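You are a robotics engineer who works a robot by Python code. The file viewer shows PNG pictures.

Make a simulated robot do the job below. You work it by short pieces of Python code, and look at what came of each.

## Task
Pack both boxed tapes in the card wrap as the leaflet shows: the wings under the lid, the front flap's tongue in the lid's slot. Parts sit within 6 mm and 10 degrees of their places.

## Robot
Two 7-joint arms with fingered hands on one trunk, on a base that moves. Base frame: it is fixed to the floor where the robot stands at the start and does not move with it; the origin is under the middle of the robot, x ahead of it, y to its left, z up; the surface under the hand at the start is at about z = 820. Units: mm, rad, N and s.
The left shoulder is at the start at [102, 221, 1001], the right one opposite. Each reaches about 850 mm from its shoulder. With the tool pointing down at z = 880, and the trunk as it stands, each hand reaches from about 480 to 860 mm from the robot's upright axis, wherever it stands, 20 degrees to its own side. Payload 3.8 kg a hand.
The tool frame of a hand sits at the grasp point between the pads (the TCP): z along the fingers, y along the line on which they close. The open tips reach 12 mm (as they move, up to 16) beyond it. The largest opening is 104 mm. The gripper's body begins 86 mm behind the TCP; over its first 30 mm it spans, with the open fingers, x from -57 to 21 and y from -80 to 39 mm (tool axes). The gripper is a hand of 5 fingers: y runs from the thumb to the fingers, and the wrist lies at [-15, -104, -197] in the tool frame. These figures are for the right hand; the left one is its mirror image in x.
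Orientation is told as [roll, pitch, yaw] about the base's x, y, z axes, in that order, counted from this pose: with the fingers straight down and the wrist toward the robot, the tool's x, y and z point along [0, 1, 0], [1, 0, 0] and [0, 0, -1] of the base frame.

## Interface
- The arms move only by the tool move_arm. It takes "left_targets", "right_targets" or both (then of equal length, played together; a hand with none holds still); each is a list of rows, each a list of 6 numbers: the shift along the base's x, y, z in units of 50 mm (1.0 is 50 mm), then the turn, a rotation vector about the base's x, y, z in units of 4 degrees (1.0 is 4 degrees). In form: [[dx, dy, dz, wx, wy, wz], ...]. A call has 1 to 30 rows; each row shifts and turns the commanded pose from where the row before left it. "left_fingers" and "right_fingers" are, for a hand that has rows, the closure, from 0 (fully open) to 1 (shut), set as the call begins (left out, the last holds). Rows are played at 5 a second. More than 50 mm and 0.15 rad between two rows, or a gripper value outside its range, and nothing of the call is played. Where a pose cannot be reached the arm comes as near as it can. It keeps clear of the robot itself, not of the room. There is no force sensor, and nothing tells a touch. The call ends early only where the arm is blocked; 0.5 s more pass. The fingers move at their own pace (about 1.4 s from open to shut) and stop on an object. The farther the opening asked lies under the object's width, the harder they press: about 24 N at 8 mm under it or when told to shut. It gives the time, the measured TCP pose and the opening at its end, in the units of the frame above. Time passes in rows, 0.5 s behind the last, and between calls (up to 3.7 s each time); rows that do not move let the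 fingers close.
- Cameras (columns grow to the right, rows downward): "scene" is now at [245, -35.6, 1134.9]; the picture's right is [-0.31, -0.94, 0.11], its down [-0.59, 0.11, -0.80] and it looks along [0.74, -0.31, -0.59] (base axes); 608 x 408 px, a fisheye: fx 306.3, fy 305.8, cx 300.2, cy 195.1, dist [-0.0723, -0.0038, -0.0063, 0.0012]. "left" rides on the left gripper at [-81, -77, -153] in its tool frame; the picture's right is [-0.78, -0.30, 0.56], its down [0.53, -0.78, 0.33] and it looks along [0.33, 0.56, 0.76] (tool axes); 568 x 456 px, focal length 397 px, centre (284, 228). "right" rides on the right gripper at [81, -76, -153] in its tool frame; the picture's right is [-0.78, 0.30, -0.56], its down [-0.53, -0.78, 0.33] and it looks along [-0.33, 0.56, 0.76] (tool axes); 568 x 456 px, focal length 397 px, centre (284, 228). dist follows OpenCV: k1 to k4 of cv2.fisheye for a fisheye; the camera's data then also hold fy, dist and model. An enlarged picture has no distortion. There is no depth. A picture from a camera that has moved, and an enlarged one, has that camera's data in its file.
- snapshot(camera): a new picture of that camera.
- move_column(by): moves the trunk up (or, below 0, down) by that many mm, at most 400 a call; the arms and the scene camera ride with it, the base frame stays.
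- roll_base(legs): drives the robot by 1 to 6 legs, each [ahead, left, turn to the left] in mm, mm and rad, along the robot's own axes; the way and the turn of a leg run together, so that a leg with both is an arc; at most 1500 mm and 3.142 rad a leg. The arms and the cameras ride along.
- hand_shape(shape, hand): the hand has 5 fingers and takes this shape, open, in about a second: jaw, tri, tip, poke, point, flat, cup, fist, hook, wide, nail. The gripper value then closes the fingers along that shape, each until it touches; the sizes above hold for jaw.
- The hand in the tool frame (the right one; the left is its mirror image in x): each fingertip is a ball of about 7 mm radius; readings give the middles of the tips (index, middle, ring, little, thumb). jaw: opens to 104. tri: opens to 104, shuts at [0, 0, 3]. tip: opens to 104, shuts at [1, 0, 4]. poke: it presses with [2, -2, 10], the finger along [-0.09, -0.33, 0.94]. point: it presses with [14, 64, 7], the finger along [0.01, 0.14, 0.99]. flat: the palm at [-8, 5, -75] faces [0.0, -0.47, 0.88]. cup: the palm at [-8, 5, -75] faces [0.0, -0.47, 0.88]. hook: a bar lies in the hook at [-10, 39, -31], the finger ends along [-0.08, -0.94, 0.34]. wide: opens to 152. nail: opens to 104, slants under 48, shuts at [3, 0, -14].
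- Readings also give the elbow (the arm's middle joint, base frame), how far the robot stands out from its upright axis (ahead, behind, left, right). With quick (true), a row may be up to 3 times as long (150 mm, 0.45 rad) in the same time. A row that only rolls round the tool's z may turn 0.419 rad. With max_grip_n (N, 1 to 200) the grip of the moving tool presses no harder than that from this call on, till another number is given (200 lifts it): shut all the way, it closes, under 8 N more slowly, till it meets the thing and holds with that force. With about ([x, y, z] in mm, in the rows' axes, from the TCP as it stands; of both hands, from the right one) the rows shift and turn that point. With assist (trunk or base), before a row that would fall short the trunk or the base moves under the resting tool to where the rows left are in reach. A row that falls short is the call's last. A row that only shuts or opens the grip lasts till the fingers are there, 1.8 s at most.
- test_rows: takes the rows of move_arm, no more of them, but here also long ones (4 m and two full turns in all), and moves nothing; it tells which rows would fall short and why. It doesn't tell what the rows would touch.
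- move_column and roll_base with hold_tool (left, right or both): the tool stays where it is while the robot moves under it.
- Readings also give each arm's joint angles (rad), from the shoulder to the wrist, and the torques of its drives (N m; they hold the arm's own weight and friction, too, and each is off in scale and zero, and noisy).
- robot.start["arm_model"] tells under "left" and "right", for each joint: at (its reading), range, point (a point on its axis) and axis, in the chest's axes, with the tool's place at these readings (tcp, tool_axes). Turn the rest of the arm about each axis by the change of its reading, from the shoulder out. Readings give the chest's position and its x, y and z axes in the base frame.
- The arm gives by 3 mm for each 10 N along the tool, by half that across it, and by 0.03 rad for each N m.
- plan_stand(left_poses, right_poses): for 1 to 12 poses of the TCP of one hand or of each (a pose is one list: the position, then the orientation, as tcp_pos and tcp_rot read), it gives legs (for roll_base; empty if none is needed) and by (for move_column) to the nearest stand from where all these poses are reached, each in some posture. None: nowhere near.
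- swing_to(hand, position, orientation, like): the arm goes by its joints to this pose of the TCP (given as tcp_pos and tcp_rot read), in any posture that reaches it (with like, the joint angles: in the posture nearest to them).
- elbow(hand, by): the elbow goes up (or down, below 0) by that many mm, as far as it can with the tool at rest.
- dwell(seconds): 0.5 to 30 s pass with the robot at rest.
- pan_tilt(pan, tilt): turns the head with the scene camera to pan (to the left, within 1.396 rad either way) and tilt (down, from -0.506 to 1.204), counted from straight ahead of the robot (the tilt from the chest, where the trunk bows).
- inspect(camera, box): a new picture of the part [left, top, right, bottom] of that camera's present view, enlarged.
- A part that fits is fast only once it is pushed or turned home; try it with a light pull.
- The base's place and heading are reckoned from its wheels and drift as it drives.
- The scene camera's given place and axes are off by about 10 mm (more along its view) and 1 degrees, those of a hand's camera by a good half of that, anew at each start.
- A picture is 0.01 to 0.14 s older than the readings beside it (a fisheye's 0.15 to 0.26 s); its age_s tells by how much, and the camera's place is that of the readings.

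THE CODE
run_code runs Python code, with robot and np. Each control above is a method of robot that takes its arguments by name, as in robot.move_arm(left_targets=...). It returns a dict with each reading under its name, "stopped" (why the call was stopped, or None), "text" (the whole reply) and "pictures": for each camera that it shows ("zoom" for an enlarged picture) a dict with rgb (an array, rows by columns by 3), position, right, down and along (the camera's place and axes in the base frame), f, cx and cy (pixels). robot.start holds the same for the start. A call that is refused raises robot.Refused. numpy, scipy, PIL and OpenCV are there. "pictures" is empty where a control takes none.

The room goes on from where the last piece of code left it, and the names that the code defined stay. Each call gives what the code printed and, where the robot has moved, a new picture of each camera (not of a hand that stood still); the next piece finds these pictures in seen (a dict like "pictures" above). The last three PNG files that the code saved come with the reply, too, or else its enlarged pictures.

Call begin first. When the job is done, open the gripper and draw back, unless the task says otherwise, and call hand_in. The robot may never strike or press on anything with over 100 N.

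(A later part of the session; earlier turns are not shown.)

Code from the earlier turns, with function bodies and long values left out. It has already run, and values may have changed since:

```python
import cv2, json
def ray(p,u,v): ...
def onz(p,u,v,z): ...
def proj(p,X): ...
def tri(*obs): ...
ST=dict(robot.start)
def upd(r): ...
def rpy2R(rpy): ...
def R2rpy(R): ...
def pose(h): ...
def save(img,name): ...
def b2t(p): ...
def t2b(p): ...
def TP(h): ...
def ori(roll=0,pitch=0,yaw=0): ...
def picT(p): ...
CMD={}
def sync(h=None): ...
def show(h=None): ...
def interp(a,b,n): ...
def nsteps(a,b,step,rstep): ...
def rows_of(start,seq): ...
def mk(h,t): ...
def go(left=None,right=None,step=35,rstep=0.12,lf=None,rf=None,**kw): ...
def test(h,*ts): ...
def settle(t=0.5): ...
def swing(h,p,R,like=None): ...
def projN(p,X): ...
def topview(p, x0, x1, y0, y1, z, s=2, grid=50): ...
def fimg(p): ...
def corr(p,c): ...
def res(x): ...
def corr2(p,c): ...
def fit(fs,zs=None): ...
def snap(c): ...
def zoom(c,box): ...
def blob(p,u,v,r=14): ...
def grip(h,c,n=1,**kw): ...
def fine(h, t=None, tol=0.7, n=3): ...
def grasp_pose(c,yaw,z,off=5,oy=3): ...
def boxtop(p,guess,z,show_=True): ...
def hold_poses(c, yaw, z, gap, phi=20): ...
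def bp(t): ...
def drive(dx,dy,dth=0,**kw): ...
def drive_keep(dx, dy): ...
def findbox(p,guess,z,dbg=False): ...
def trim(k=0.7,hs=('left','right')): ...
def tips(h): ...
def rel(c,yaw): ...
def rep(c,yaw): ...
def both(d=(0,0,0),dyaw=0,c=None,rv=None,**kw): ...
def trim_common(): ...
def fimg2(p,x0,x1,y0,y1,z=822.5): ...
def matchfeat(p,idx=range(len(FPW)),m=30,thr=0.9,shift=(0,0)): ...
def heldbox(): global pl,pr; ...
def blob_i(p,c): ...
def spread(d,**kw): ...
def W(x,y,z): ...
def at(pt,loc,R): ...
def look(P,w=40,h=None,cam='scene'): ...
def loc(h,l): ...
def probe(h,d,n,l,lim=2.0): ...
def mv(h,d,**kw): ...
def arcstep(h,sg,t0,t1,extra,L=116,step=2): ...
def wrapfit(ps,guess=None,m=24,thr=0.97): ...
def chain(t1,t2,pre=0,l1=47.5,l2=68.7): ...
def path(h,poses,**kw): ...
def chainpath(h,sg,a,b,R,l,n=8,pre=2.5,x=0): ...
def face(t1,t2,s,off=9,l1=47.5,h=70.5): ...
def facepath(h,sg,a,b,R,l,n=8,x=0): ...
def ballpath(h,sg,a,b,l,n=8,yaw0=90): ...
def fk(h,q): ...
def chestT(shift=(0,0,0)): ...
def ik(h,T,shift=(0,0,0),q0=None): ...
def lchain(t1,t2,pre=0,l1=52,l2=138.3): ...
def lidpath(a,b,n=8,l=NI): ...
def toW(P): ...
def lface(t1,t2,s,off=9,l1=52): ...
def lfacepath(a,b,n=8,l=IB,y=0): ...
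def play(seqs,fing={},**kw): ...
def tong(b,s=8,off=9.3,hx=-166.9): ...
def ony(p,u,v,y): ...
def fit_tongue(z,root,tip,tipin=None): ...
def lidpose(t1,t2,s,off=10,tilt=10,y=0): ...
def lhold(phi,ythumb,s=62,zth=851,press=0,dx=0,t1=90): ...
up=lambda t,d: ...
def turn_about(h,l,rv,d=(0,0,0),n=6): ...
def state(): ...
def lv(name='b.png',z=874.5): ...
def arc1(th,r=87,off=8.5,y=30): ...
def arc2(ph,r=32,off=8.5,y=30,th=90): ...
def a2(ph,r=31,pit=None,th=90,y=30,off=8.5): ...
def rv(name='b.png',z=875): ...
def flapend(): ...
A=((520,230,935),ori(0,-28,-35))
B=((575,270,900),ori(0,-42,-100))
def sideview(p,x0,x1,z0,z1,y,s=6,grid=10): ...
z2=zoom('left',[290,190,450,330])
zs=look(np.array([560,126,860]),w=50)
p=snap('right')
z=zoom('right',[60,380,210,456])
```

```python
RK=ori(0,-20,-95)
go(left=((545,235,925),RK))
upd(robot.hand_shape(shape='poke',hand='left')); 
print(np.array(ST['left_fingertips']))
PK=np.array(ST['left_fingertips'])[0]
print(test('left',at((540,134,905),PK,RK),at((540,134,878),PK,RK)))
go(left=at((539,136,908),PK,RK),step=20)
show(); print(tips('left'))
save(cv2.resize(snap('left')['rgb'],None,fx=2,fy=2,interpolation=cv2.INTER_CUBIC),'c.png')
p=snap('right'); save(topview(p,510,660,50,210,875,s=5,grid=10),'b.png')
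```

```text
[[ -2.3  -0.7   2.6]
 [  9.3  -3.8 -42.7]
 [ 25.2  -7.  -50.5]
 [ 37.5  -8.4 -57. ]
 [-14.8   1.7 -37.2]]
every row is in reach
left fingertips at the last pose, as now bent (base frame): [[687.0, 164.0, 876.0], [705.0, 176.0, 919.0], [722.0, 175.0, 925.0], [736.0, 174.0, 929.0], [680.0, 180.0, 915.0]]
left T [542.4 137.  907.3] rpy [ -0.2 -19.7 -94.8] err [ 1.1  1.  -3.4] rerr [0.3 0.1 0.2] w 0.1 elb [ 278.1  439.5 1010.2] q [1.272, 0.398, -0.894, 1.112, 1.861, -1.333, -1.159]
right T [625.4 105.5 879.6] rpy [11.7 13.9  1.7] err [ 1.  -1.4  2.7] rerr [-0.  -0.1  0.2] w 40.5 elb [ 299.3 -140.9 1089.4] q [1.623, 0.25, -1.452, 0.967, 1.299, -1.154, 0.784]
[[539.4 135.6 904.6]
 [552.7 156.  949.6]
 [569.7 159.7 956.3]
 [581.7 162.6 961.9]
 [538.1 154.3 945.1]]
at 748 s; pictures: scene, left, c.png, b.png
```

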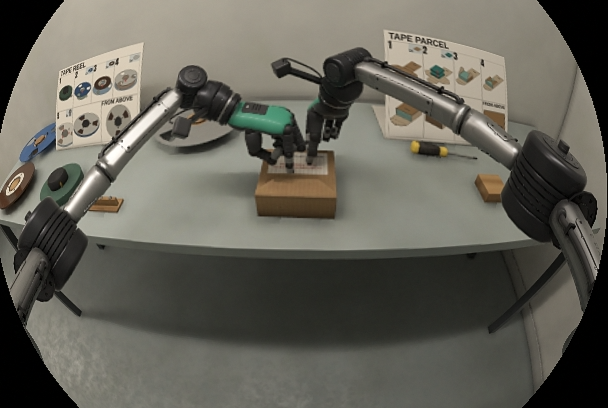

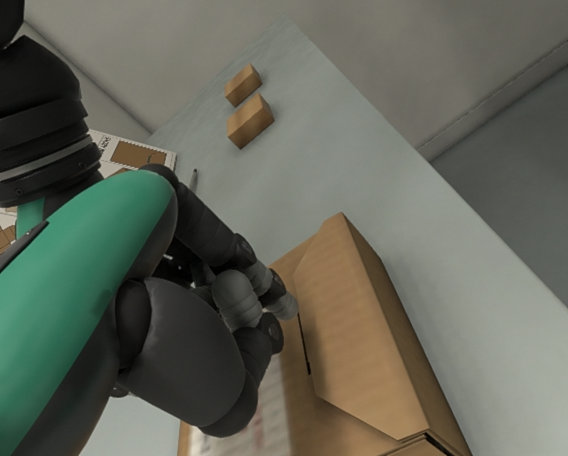

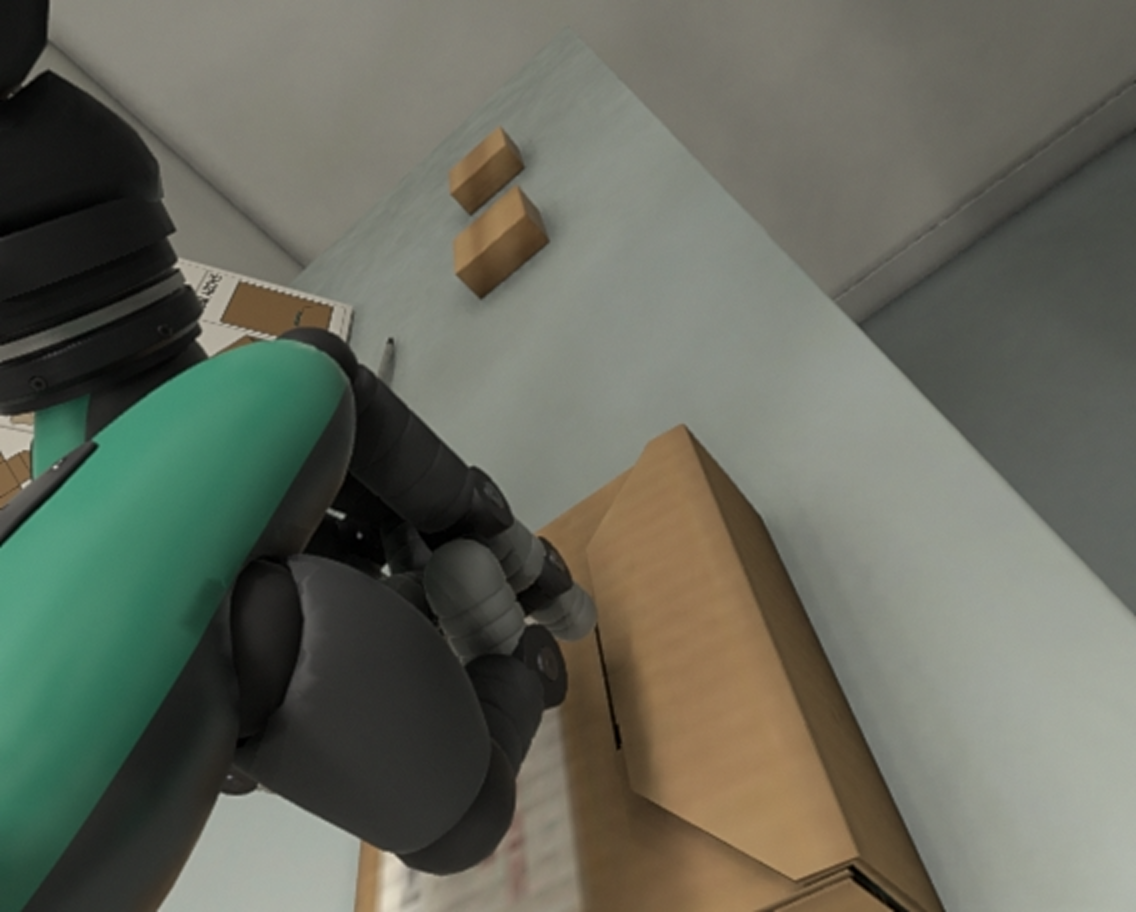

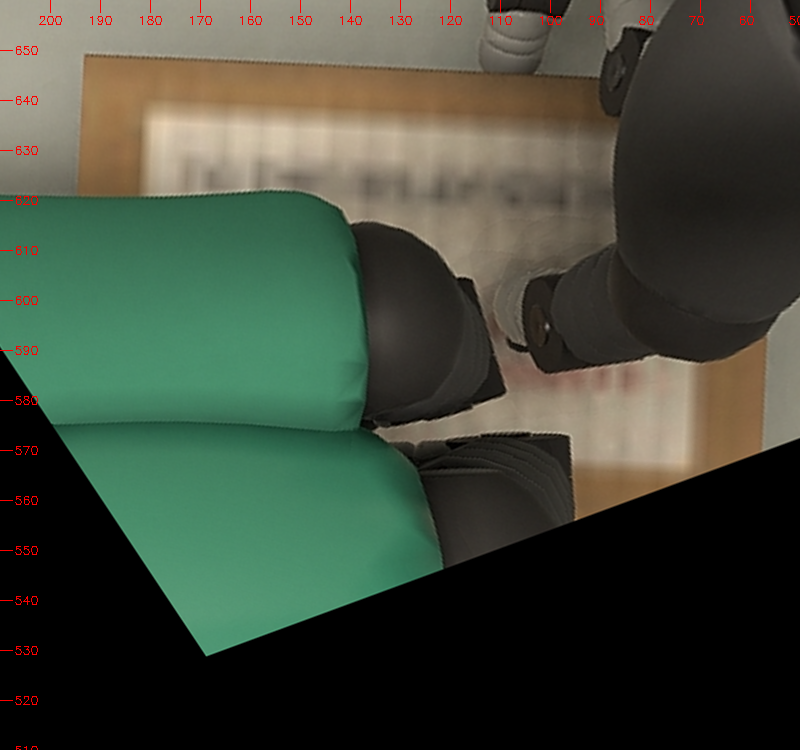

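```python
go(left=at((540,146,896),PK,RK),step=8)
def lside():
    z=zoom('left',[290,320,470,456]); return sideview(z,490,560,855,905,199,s=8)
ims=[lside()]
print(tips('left')[0],TP('left')[0]-CMD['left'][0])
for i in range(8):
    mv('left',(0,0,-2.5))
    e=TP('left')[0]-CMD['left'][0]
    print(round(CMD['left'][0][2],1),tips('left')[0],np.array(ST['left_fingertips'])[0],e,np.array(ST['left_joint torques']))
    if e[2]>5: break
ims.append(lside())
save(np.hstack(ims),'a.png')
save(cv2.resize(snap('left')['rgb'],None,fx=2,fy=2,interpolation=cv2.INTER_CUBIC),'c.png')
```

```text
[538.7 146.7 893.2] [-0.6  2.1 -2.8]
896.2 [539.8 146.2 891.8] [-2.9  0.7  3.1] [ 0.5  1.6 -1.7] [24.4  0.9  3.7  5.2  0.9  0.7  0.1]
893.7 [538.9 146.  889.2] [-2.9  0.7  3.1] [-0.4  1.4 -1.8] [24.1  0.9  3.8  5.4  0.9  0.8  0. ]
891.2 [540.3 145.1 887. ] [-2.9  0.7  3.1] [ 1.   0.5 -1.5] [23.2  0.8  3.5  4.8  0.7  0.7  0. ]
888.7 [540.6 147.4 887.8] [-1.9  0.8  2. ] [0.3 2.6 0.7] [21.2  1.   2.9  4.4  0.5  0.4 -0. ]
886.2 [540.4 145.6 887.6] [-1.9  0.8  2. ] [0.  0.8 3. ] [18.   1.2  1.6  4.5  0.2 -0.4  0.1]
883.7 [542.3 145.  885.8] [-1.9  0.8  2. ] [2.  0.2 3.7] [16.2  1.5  0.8  4.2 -0.  -0.6 -0. ]
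881.2 [540.8 146.9 884.1] [-1.9  0.8  2. ] [0.5 2.2 4.5] [16.5  1.2  0.6  2.7 -0.7 -0.3 -0.1]
878.7 [540.8 146.6 884.1] [-1.9  0.8  2. ] [0.4 1.8 7. ] [11.8  0.7 -1.   1.9 -1.  -0.9 -0.1]
at 753 s; pictures: scene, left, a.png, c.png
```

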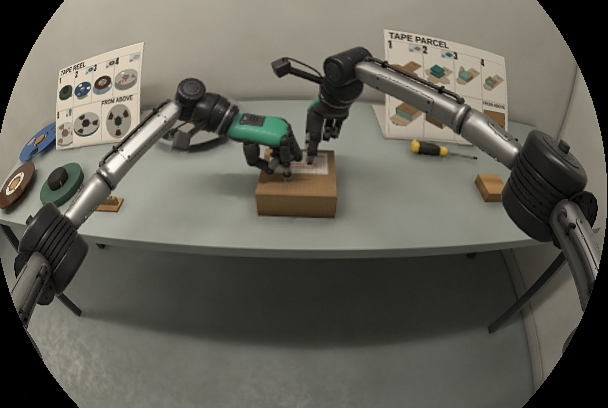

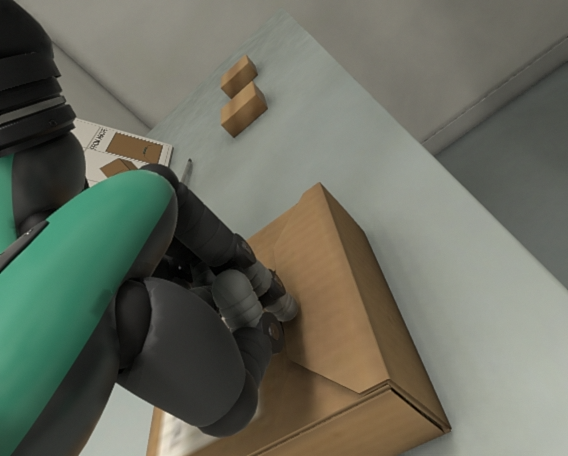

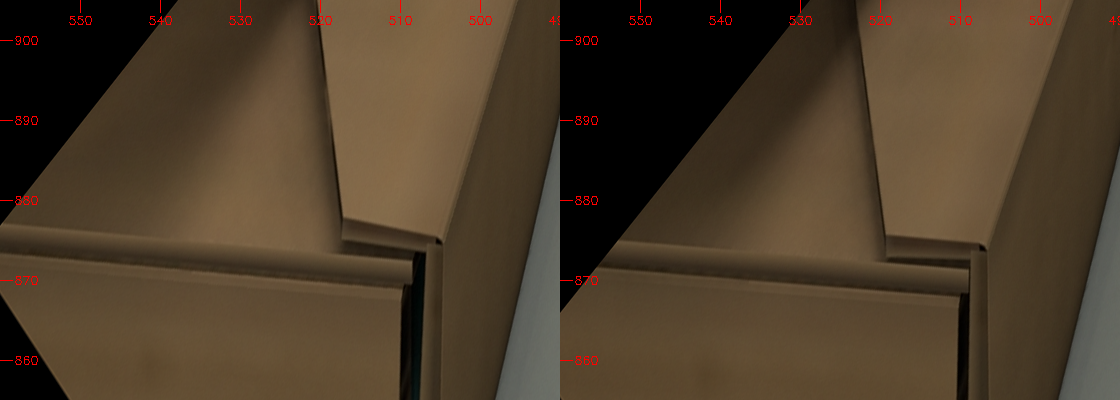

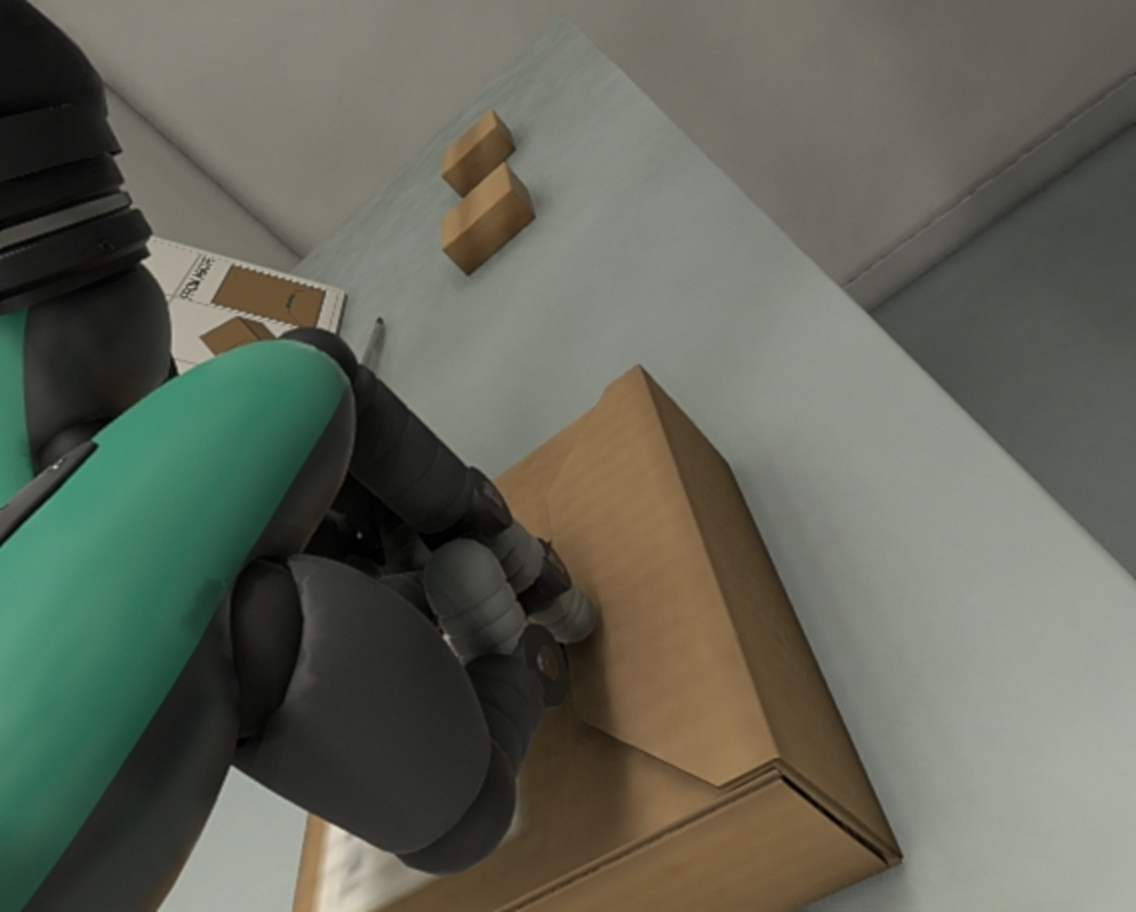

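```python
settle(1.0)
for i in range(5):
    mv('left',(0,0,3))
    e=TP('left')[0]-CMD['left'][0]
    print(round(CMD['left'][0][2],1),tips('left')[0],np.array(ST['left_fingertips'])[0],e,np.array(ST['left_joint torques']))
ims.append(lside())
save(np.hstack(ims),'a.png')
save(cv2.resize(snap('left')['rgb'],None,fx=2,fy=2,interpolation=cv2.INTER_CUBIC),'c.png')
```

```text
881.7 [539.5 147.4 883.4] [-2.7 -0.7  2.5] [-0.1  1.3  4.3] [15.9  0.7 -0.1  3.5 -0.4 -0.7  0. ]
884.7 [540.4 145.3 883.8] [-1.4  1.5  3. ] [-0.3  1.6  1.4] [18.9  1.7  1.4  4.6  0.1 -0.8  0.1]
887.7 [540.6 145.  883.7] [-1.4  1.5  3. ] [-0.1  1.3 -1.7] [22.2  1.8  2.9  4.8  0.4 -0.1  0.1]
890.7 [540.5 145.7 886.1] [-1.7  0.5  2.8] [ 0.   0.9 -2.1] [24.8  1.4  3.8  5.3  0.8  0.6  0.1]
893.7 [541.5 144.6 888.8] [-2.   1.5  3.4] [ 1.4  1.  -2.2] [24.3  1.1  3.9  5.2  0.9  0.6  0.1]
at 756 s; pictures: scene, left, a.png, c.png
```

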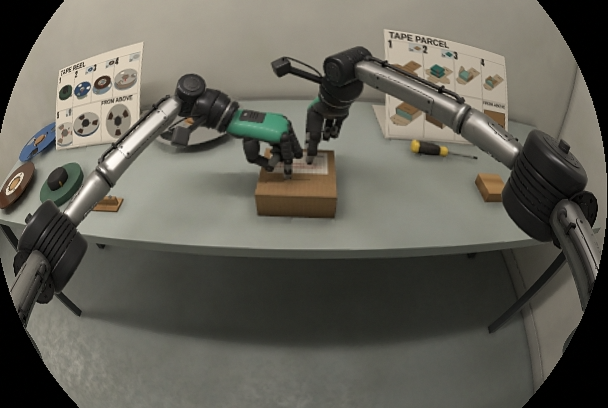

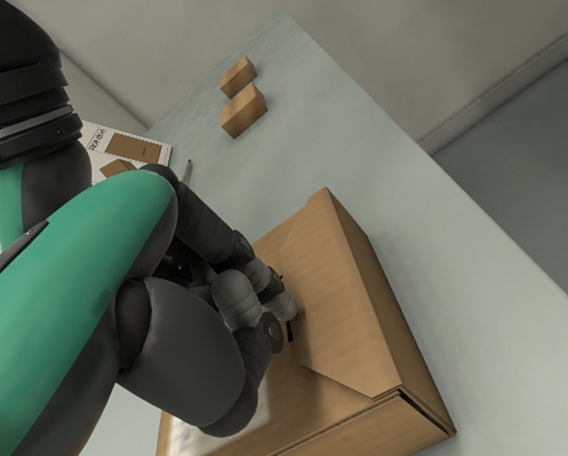

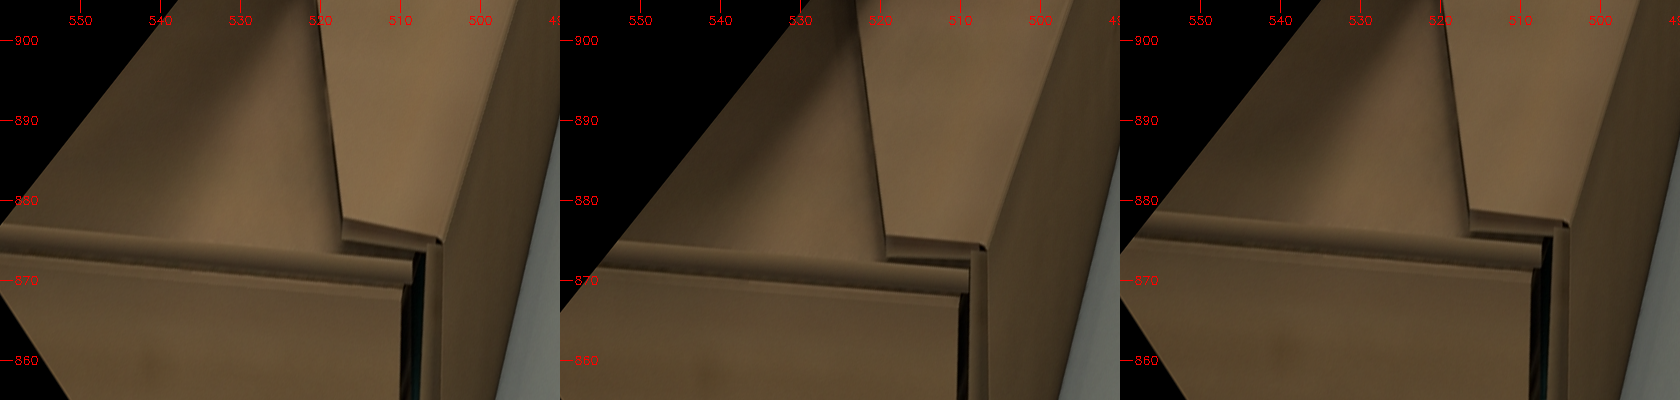

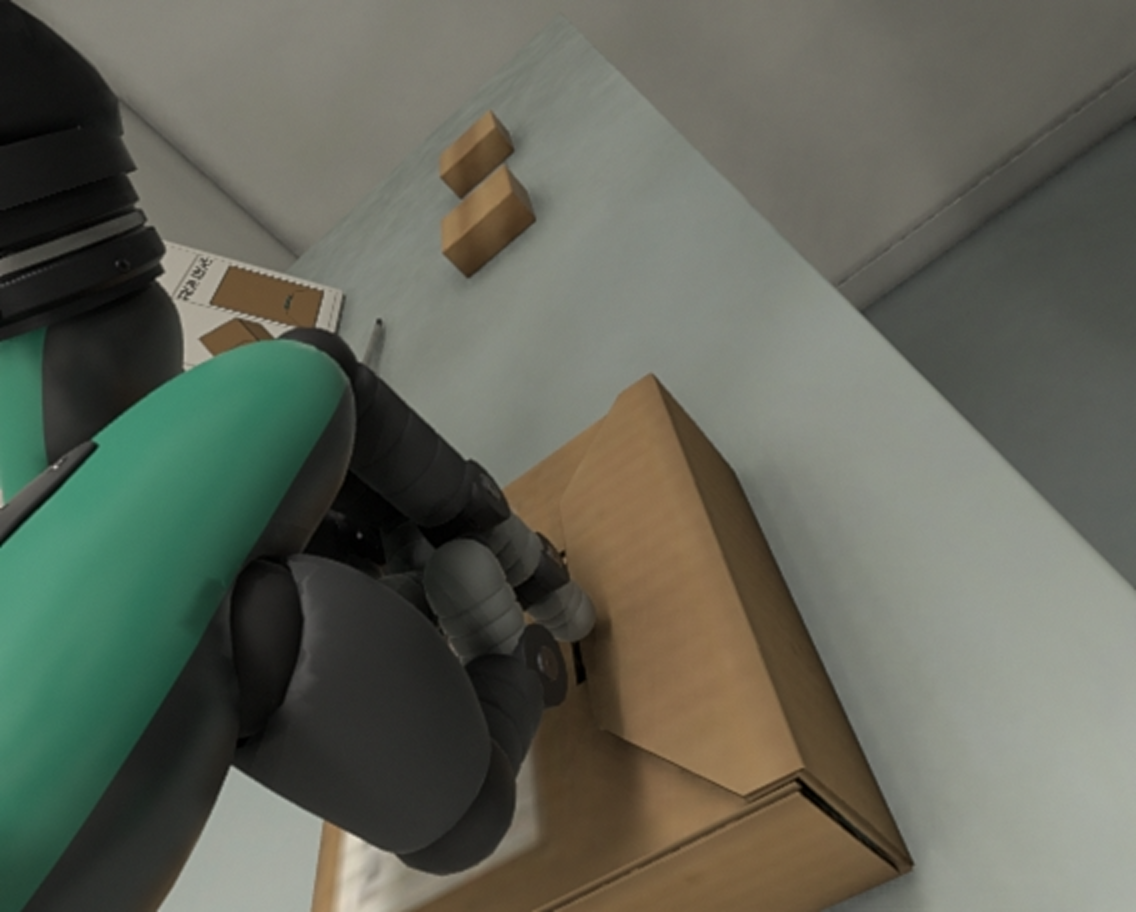

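```python
mv('right',(5,0,1),step=3)
mv('right',(3,0,7),step=3)
settle(1.0)
ims=[ims[-1],lside()]
mv('right',(4,-10,25),step=12)
settle(3.0)
ims.append(lside())
save(np.hstack(ims),'a.png')
show()
save(cv2.resize(snap('left')['rgb'],None,fx=2,fy=2,interpolation=cv2.INTER_CUBIC),'c.png')
```

```text
left T [544.  147.7 891.5] rpy [ -0.1 -19.9 -94.7] err [ 1.7  1.6 -2.2] rerr [0.1 0.  0.3] w 0.1 elb [ 271.5  444.6 1007. ] q [1.258, 0.415, -0.911, 1.094, 1.883, -1.325, -1.204]
right T [637.   95.9 910.6] rpy [11.8 13.8  1.7] err [ 0.6 -1.   0.7] rerr [ 0.  -0.2  0.2] w 41.5 elb [ 301.7 -133.9 1106.1] q [1.669, 0.229, -1.412, 0.892, 1.323, -1.201, 0.716]
at 763 s; pictures: scene, right, a.png, c.png
```

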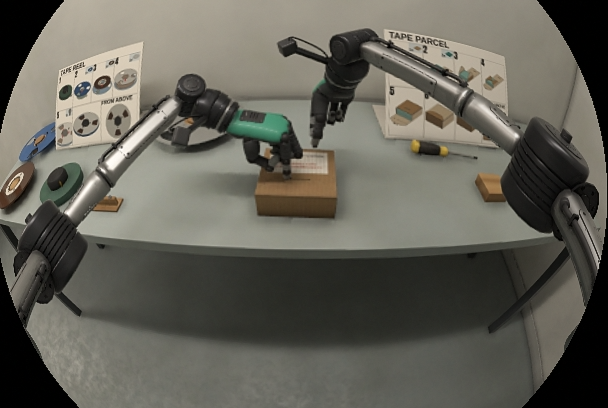

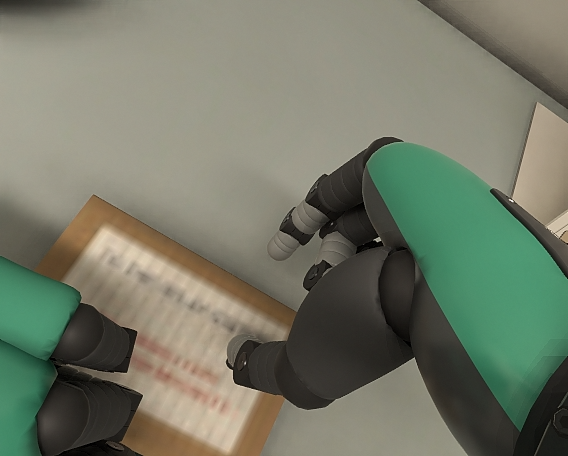

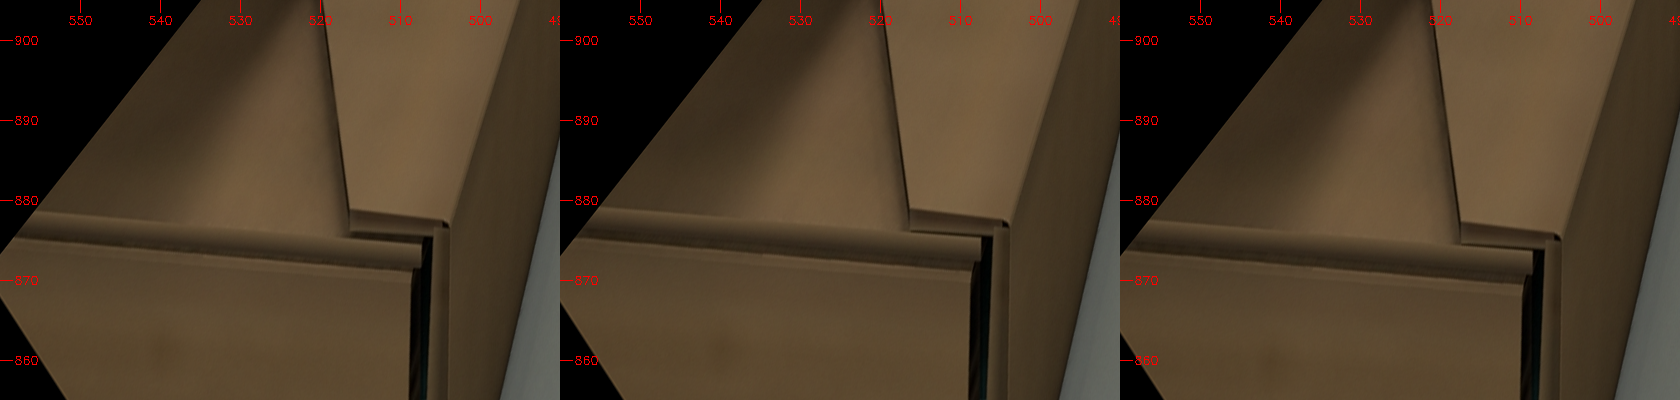

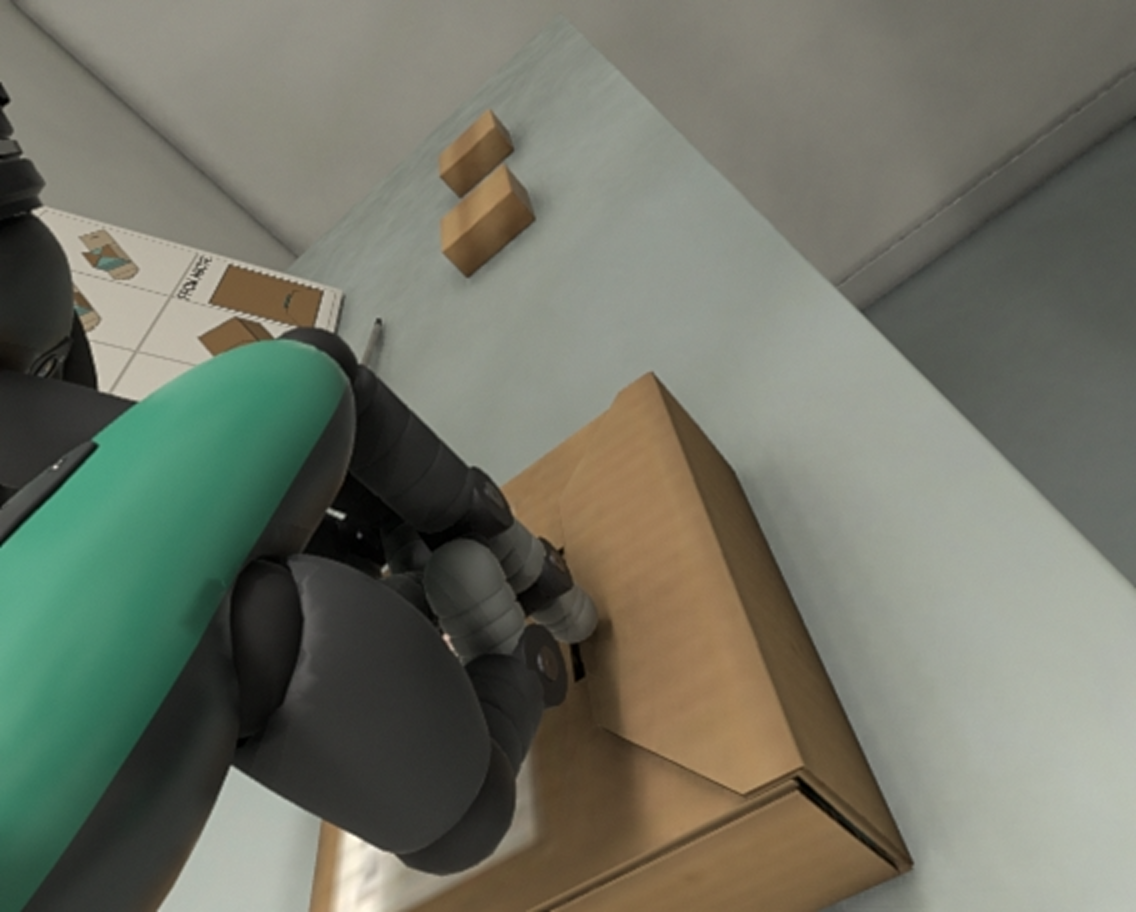

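```python
mv('left',(0,5,25),step=12)
mv('right',(0,-10,25),step=15)
Rr=ori(0,-25,0); Rl=ori(0,-25,0)
tR=((520,-40,950),Rr); tL=((520,295,950),Rl)
print(test('right',tR)); print(test('left',((530,240,950),ori(0,-22,-50)),tL))
go(left=((530,240,950),ori(0,-22,-50)),right=((590,20,950),ori(5,-5,0)))
go(left=tL,right=tR)
show()
pl=snap('left'); pr=snap('right'); print(pl['position'],pr['position'])
save(cv2.resize(pl['rgb'],None,fx=2,fy=2,interpolation=cv2.INTER_CUBIC),'a.png')
save(cv2.resize(pr['rgb'],None,fx=2,fy=2,interpolation=cv2.INTER_CUBIC),'b.png')
```

```text
every row is in reach
right fingertips at the last pose, as now bent (base frame): [[636.0, -3.0, 958.0], [586.0, 5.0, 991.0], [575.0, -8.0, 997.0], [567.0, -17.0, 1003.0], [587.0, 14.0, 935.0]]
every row is in reach
left fingertips at the last pose, as now bent (base frame): [[721.0, 320.0, 945.0], [702.0, 338.0, 989.0], [701.0, 356.0, 995.0], [701.0, 369.0, 1000.0], [700.0, 324.0, 984.0]]
left T [520.8 295.9 947. ] rpy [ -0.2 -24.8   0.5] err [ 0.8  0.9 -3. ] rerr [-0.2  0.2  0.4] w 0.1 elb [ 167.8  574.8 1002.4] q [0.96, 0.969, -0.843, 2.231, 0.319, -1.293, 1.08]
right T [520.8 -40.3 950.6] rpy [ -0.2 -25.4   0.1] err [ 0.8 -0.3  0.6] rerr [-0.2 -0.4 -0. ] w 41.5 elb [ 173.7 -335.7 1098.8] q [1.644, 1.077, -1.574, 2.213, 0.417, -1.161, 1.391]
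[ 386.5  208.4 1059. ] [ 385.2   32.9 1058.8]
at 769 s; pictures: scene, right, left, a.png, b.png
```

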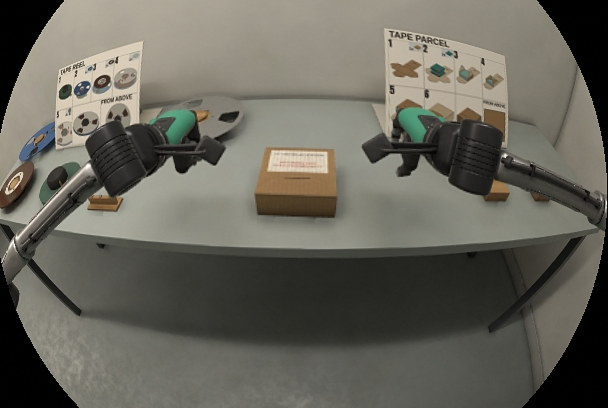

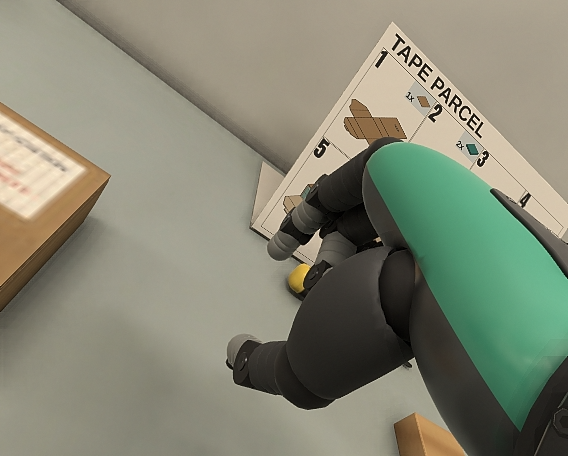

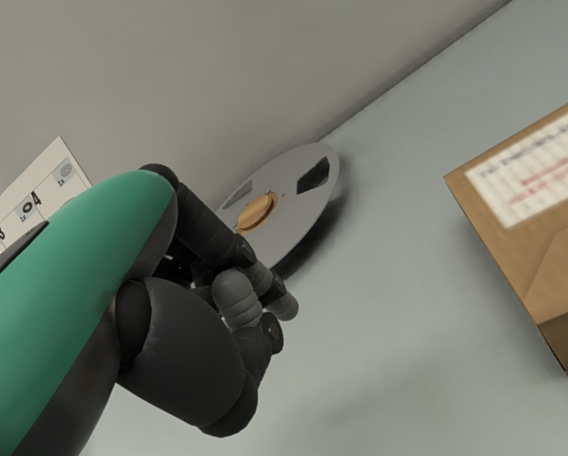

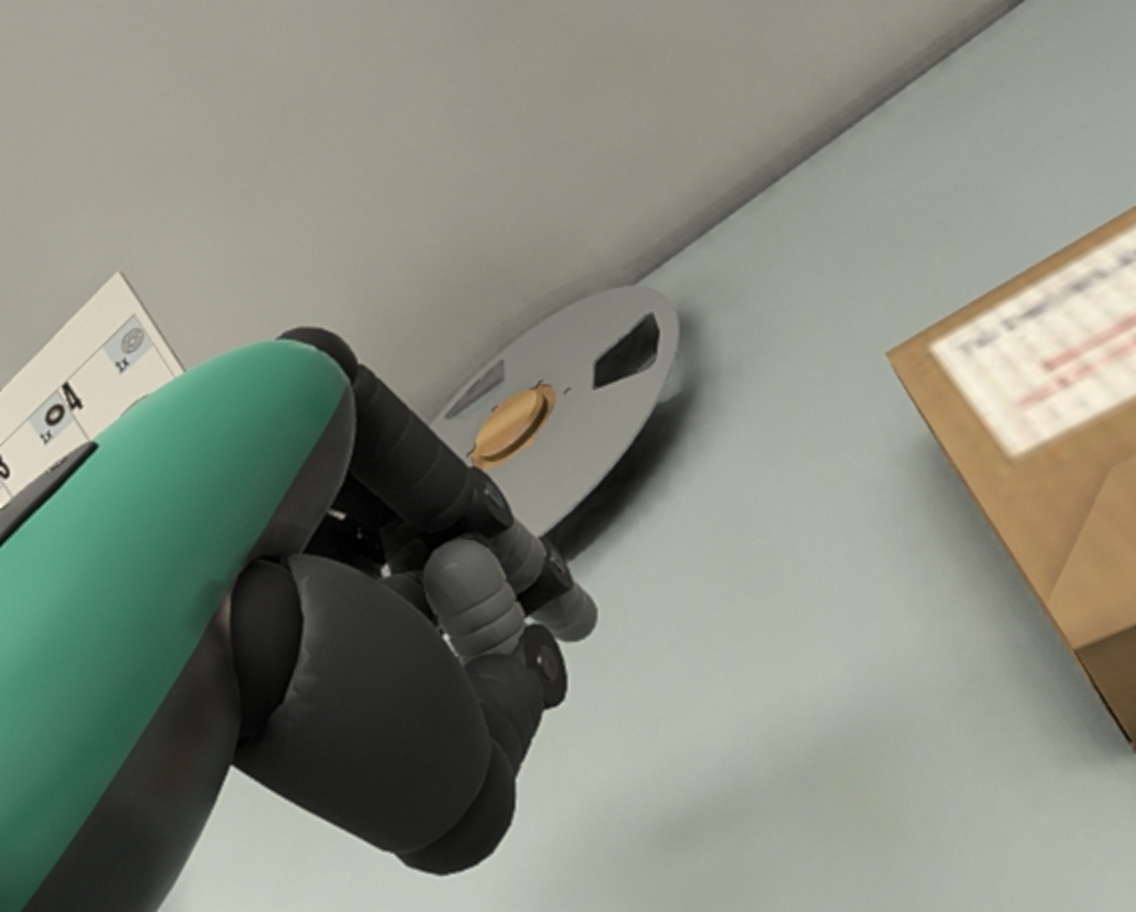

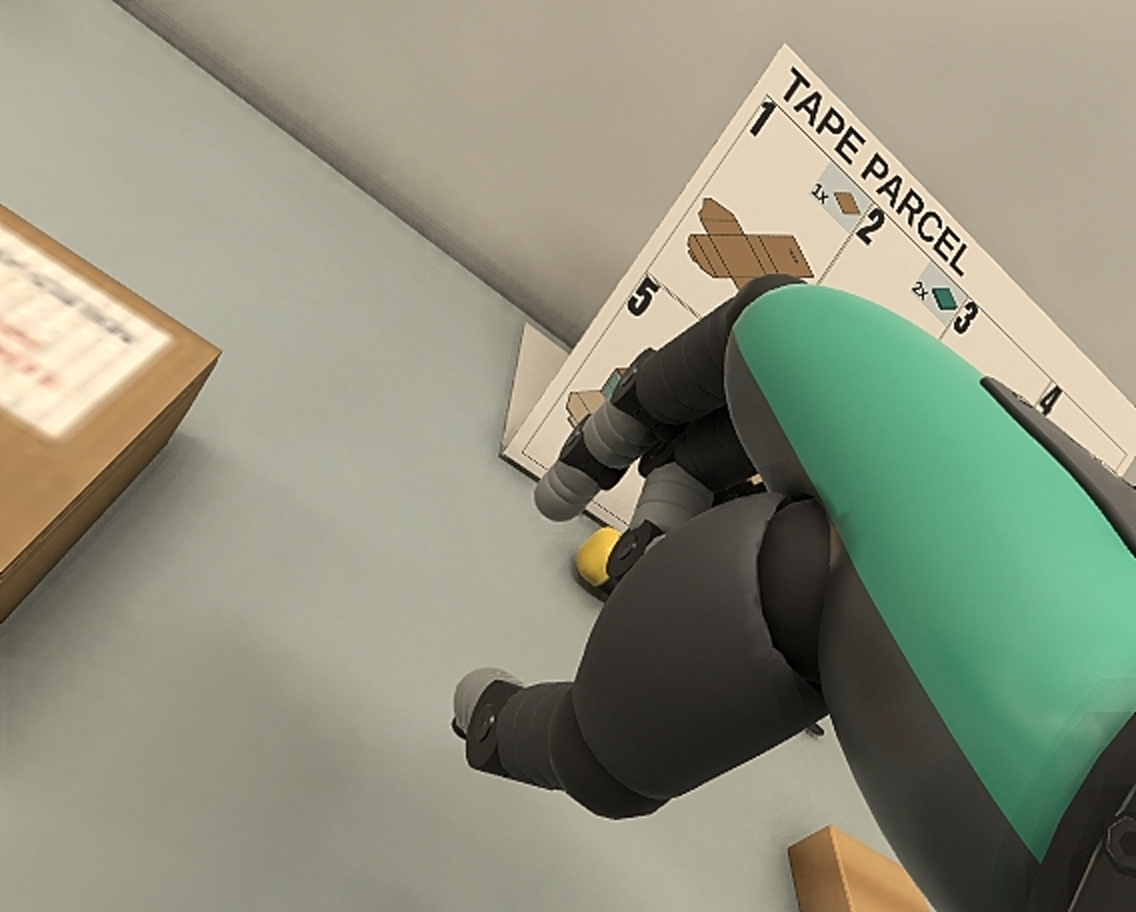

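```python
Rl=ori(0,-25,-20); Rr=ori(0,-25,18)
tL=at((365,207,1030),(-81,-77,-153),Rl); tR=at((365,62,1030),(81,-76,-153),Rr)
print(tL[0],tR[0]); print(test('left',tL)); print(test('right',tR))
go(left=tL,right=tR)
pl=snap('left'); pr=snap('right'); print(pl['position'],pr['position'])
def frontview(p,y0,y1,z0,z1,x,s=10,grid=5):
    u,v=np.meshgrid(np.arange(int((y1-y0)*s)),np.arange(int((z1-z0)*s)))
    P=np.stack([np.full(u.shape,x),y1-u/s,z1-v/s],-1)
    uv=projN(p,P).astype(np.float32)
    im=cv2.remap(p['rgb'],uv[...,0],uv[...,1],cv2.INTER_CUBIC).copy()
    for y in range(int(np.ceil(y0/grid))*grid,int(y1),grid):
        cv2.line(im,(int((y1-y)*s),0),(int((y1-y)*s),12),(255,0,0),1); cv2.putText(im,str(y),(int((y1-y)*s)-12,24),0,0.4,(255,0,0),1)
    for z in range(int(np.ceil(z0/grid))*grid,int(z1),grid):
        cv2.line(im,(0,int((z1-z)*s)),(12,int((z1-z)*s)),(255,0,0),1); cv2.putText(im,str(z),(14,int((z1-z)*s)+4),0,0.4,(255,0,0),1)
    return im
zl=look(np.array([507,201,852]),w=60,cam='left'); zr=look(np.array([502,57,852]),w=60,cam='right')
save(np.hstack([frontview(zl,180,220,810,890,507),frontview(zr,37,77,810,890,502)]),'a.png')
```

```text
[519.  237.1 923.9] [517.   26.2 923.5]
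every row is in reach
left fingertips at the last pose, as now bent (base frame): [[700.0, 266.0, 919.0], [688.0, 290.0, 963.0], [694.0, 307.0, 969.0], [698.0, 319.0, 974.0], [682.0, 277.0, 958.0]]
every row is in reach
right fingertips at the last pose, as now bent (base frame): [[657.0, 69.0, 932.0], [606.0, 61.0, 964.0], [600.0, 45.0, 970.0], [596.0, 34.0, 976.0], [605.0, 70.0, 908.0]]
[ 364.1  199.  1032.8] [ 365.2   52.6 1030. ]
at 770 s; pictures: scene, right, left, a.png
```

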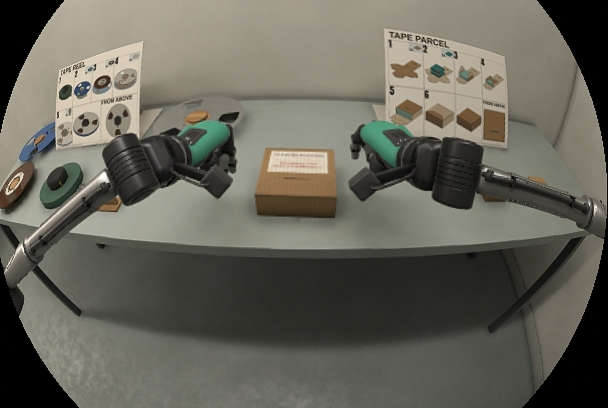

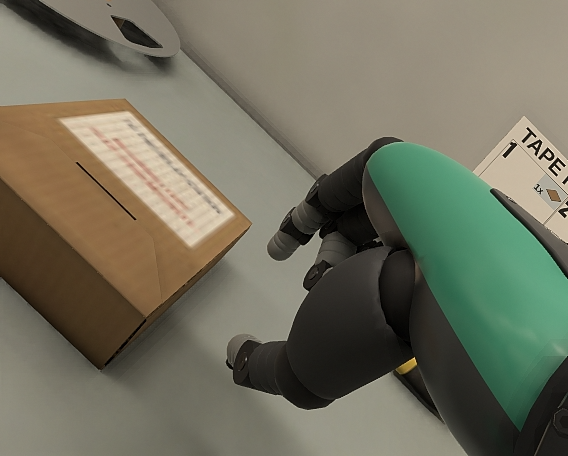

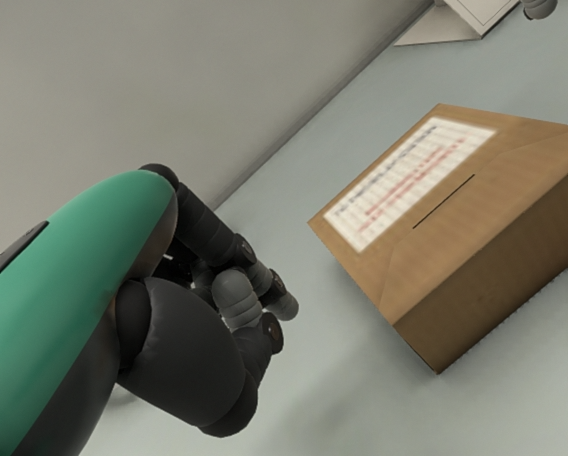

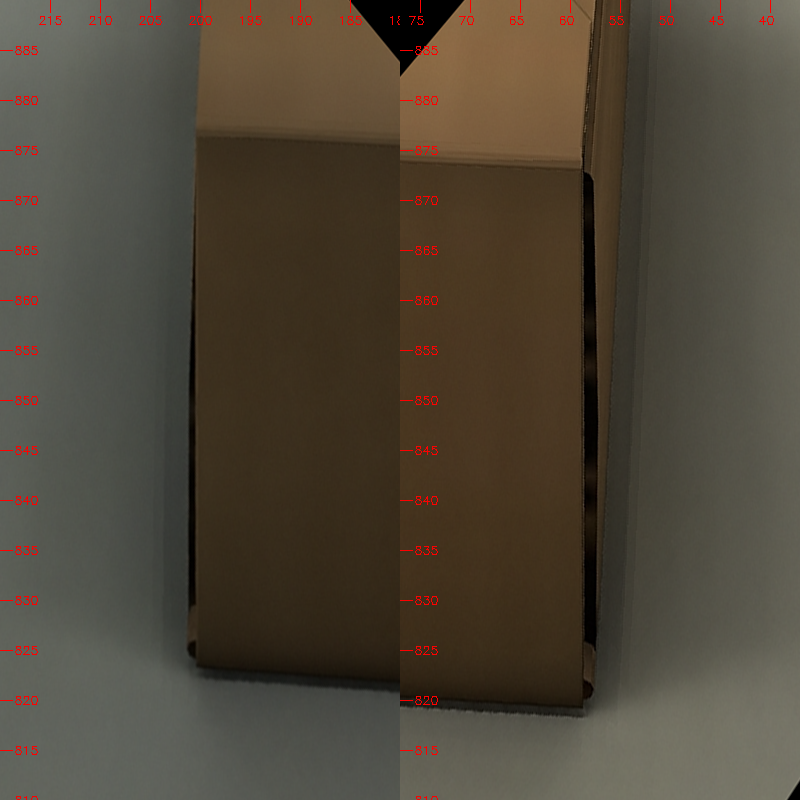

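```python
RS=ori(0,-45,-2)
seq=[at((470,200,925),PK,RS),at((475,129,900),PK,RS),at((480,129,851),PK,RS),at((540,127,851),PK,RS)]
print(test('left',*seq))
go(right=((500,-90,960),ori(0,-20,0)))
go(left=seq[0],step=25); go(left=seq[1],step=25); go(left=seq[2],step=15)
show('left'); print(tips('left'))
save(cv2.resize(snap('left')['rgb'],None,fx=2,fy=2,interpolation=cv2.INTER_CUBIC),'a.png')
```

```text
every row is in reach
left fingertips at the last pose, as now bent (base frame): [[685.0, 157.0, 850.0], [654.0, 181.0, 882.0], [653.0, 200.0, 886.0], [652.0, 213.0, 889.0], [653.0, 166.0, 879.0]]
left T [479.4 132.3 852.2] rpy [ -0.3 -44.8  -1.5] err [ 0.6  0.9 -1.1] rerr [-0.2  0.2  0.3] w 0.1 elb [156.3 466.1 887.7] q [0.672, 0.499, -1.19, 2.047, -0.716, -1.29, 1.358]
[[481.3 129.7 850.4]
 [443.8 142.  882.1]
 [436.8 158.8 886. ]
 [431.3 170.7 889.4]
 [448.  127.5 879.3]]
at 775 s; pictures: scene, right, left, a.png
```

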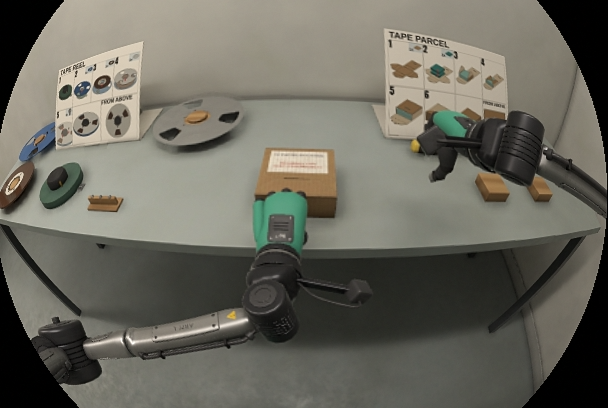

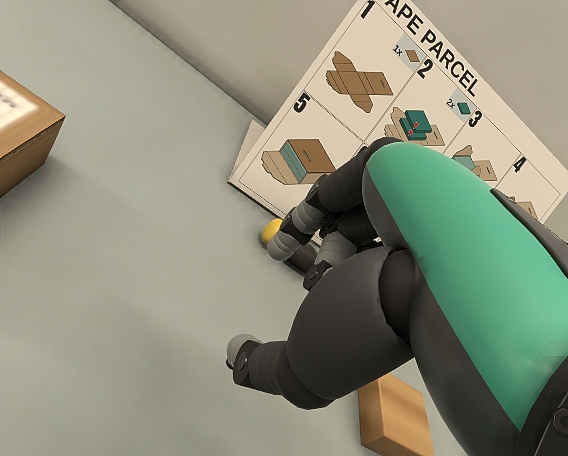

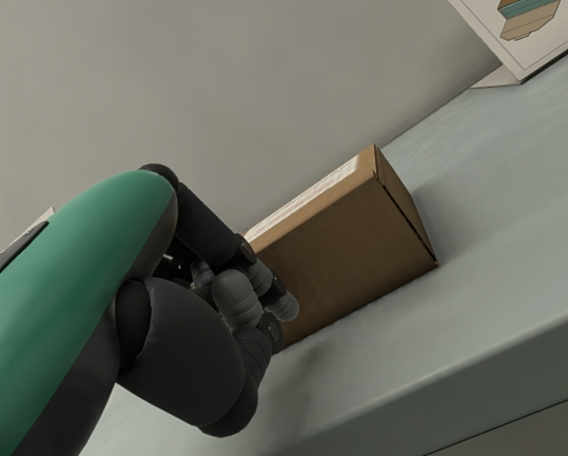

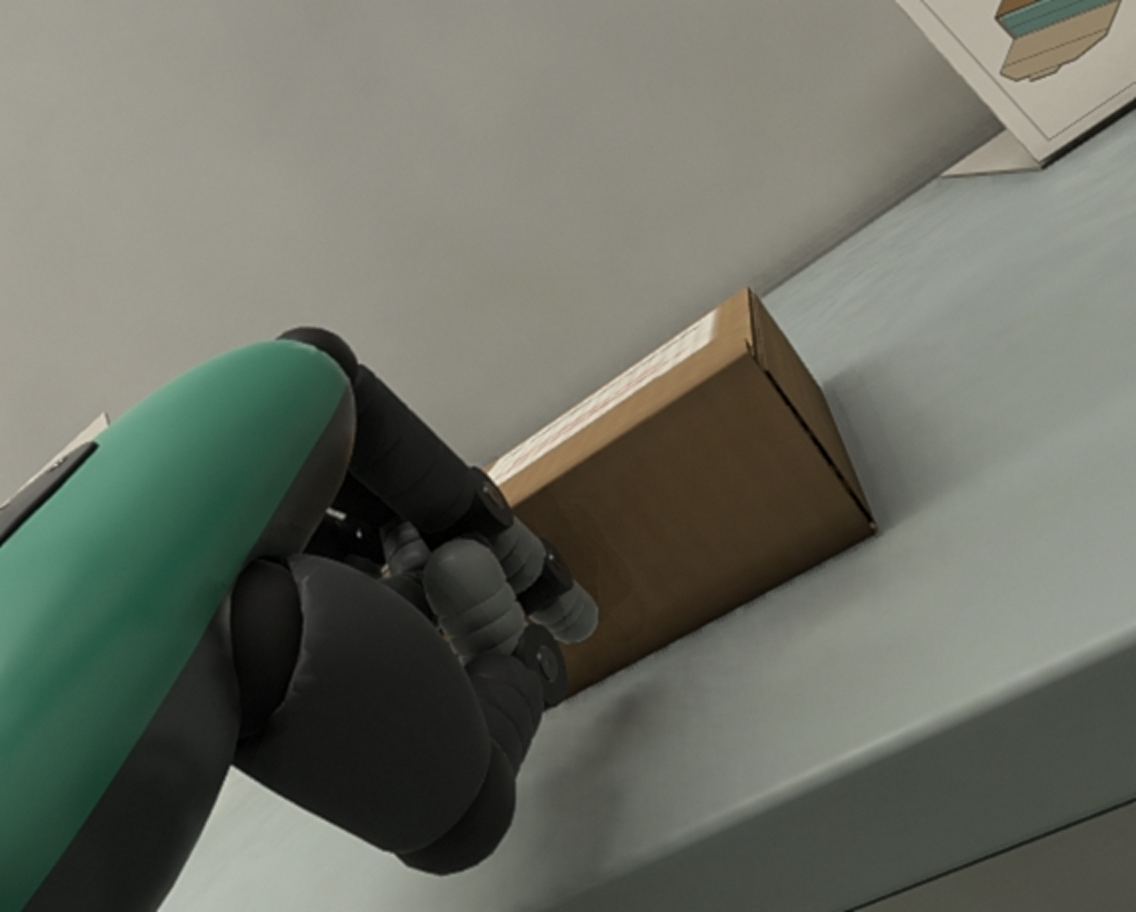

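```python
go(left=at((518,125.5,849),PK,RS),step=4)
show('left'); print(tips('left')[0])
p=snap('scene'); save(topview(p,480,760,0,260,876,s=3,grid=20),'a.png')
```

```text
left T [517.7 129.2 850.1] rpy [ -0.4 -44.7  -1.7] err [ 1.   1.3 -1.2] rerr [-0.3  0.3  0.1] w 0.1 elb [174.8 455.3 893.6] q [0.733, 0.456, -1.164, 1.925, -0.665, -1.22, 1.368]
[518.9 126.5 847.6]
at 777 s; pictures: scene, left, a.png
```

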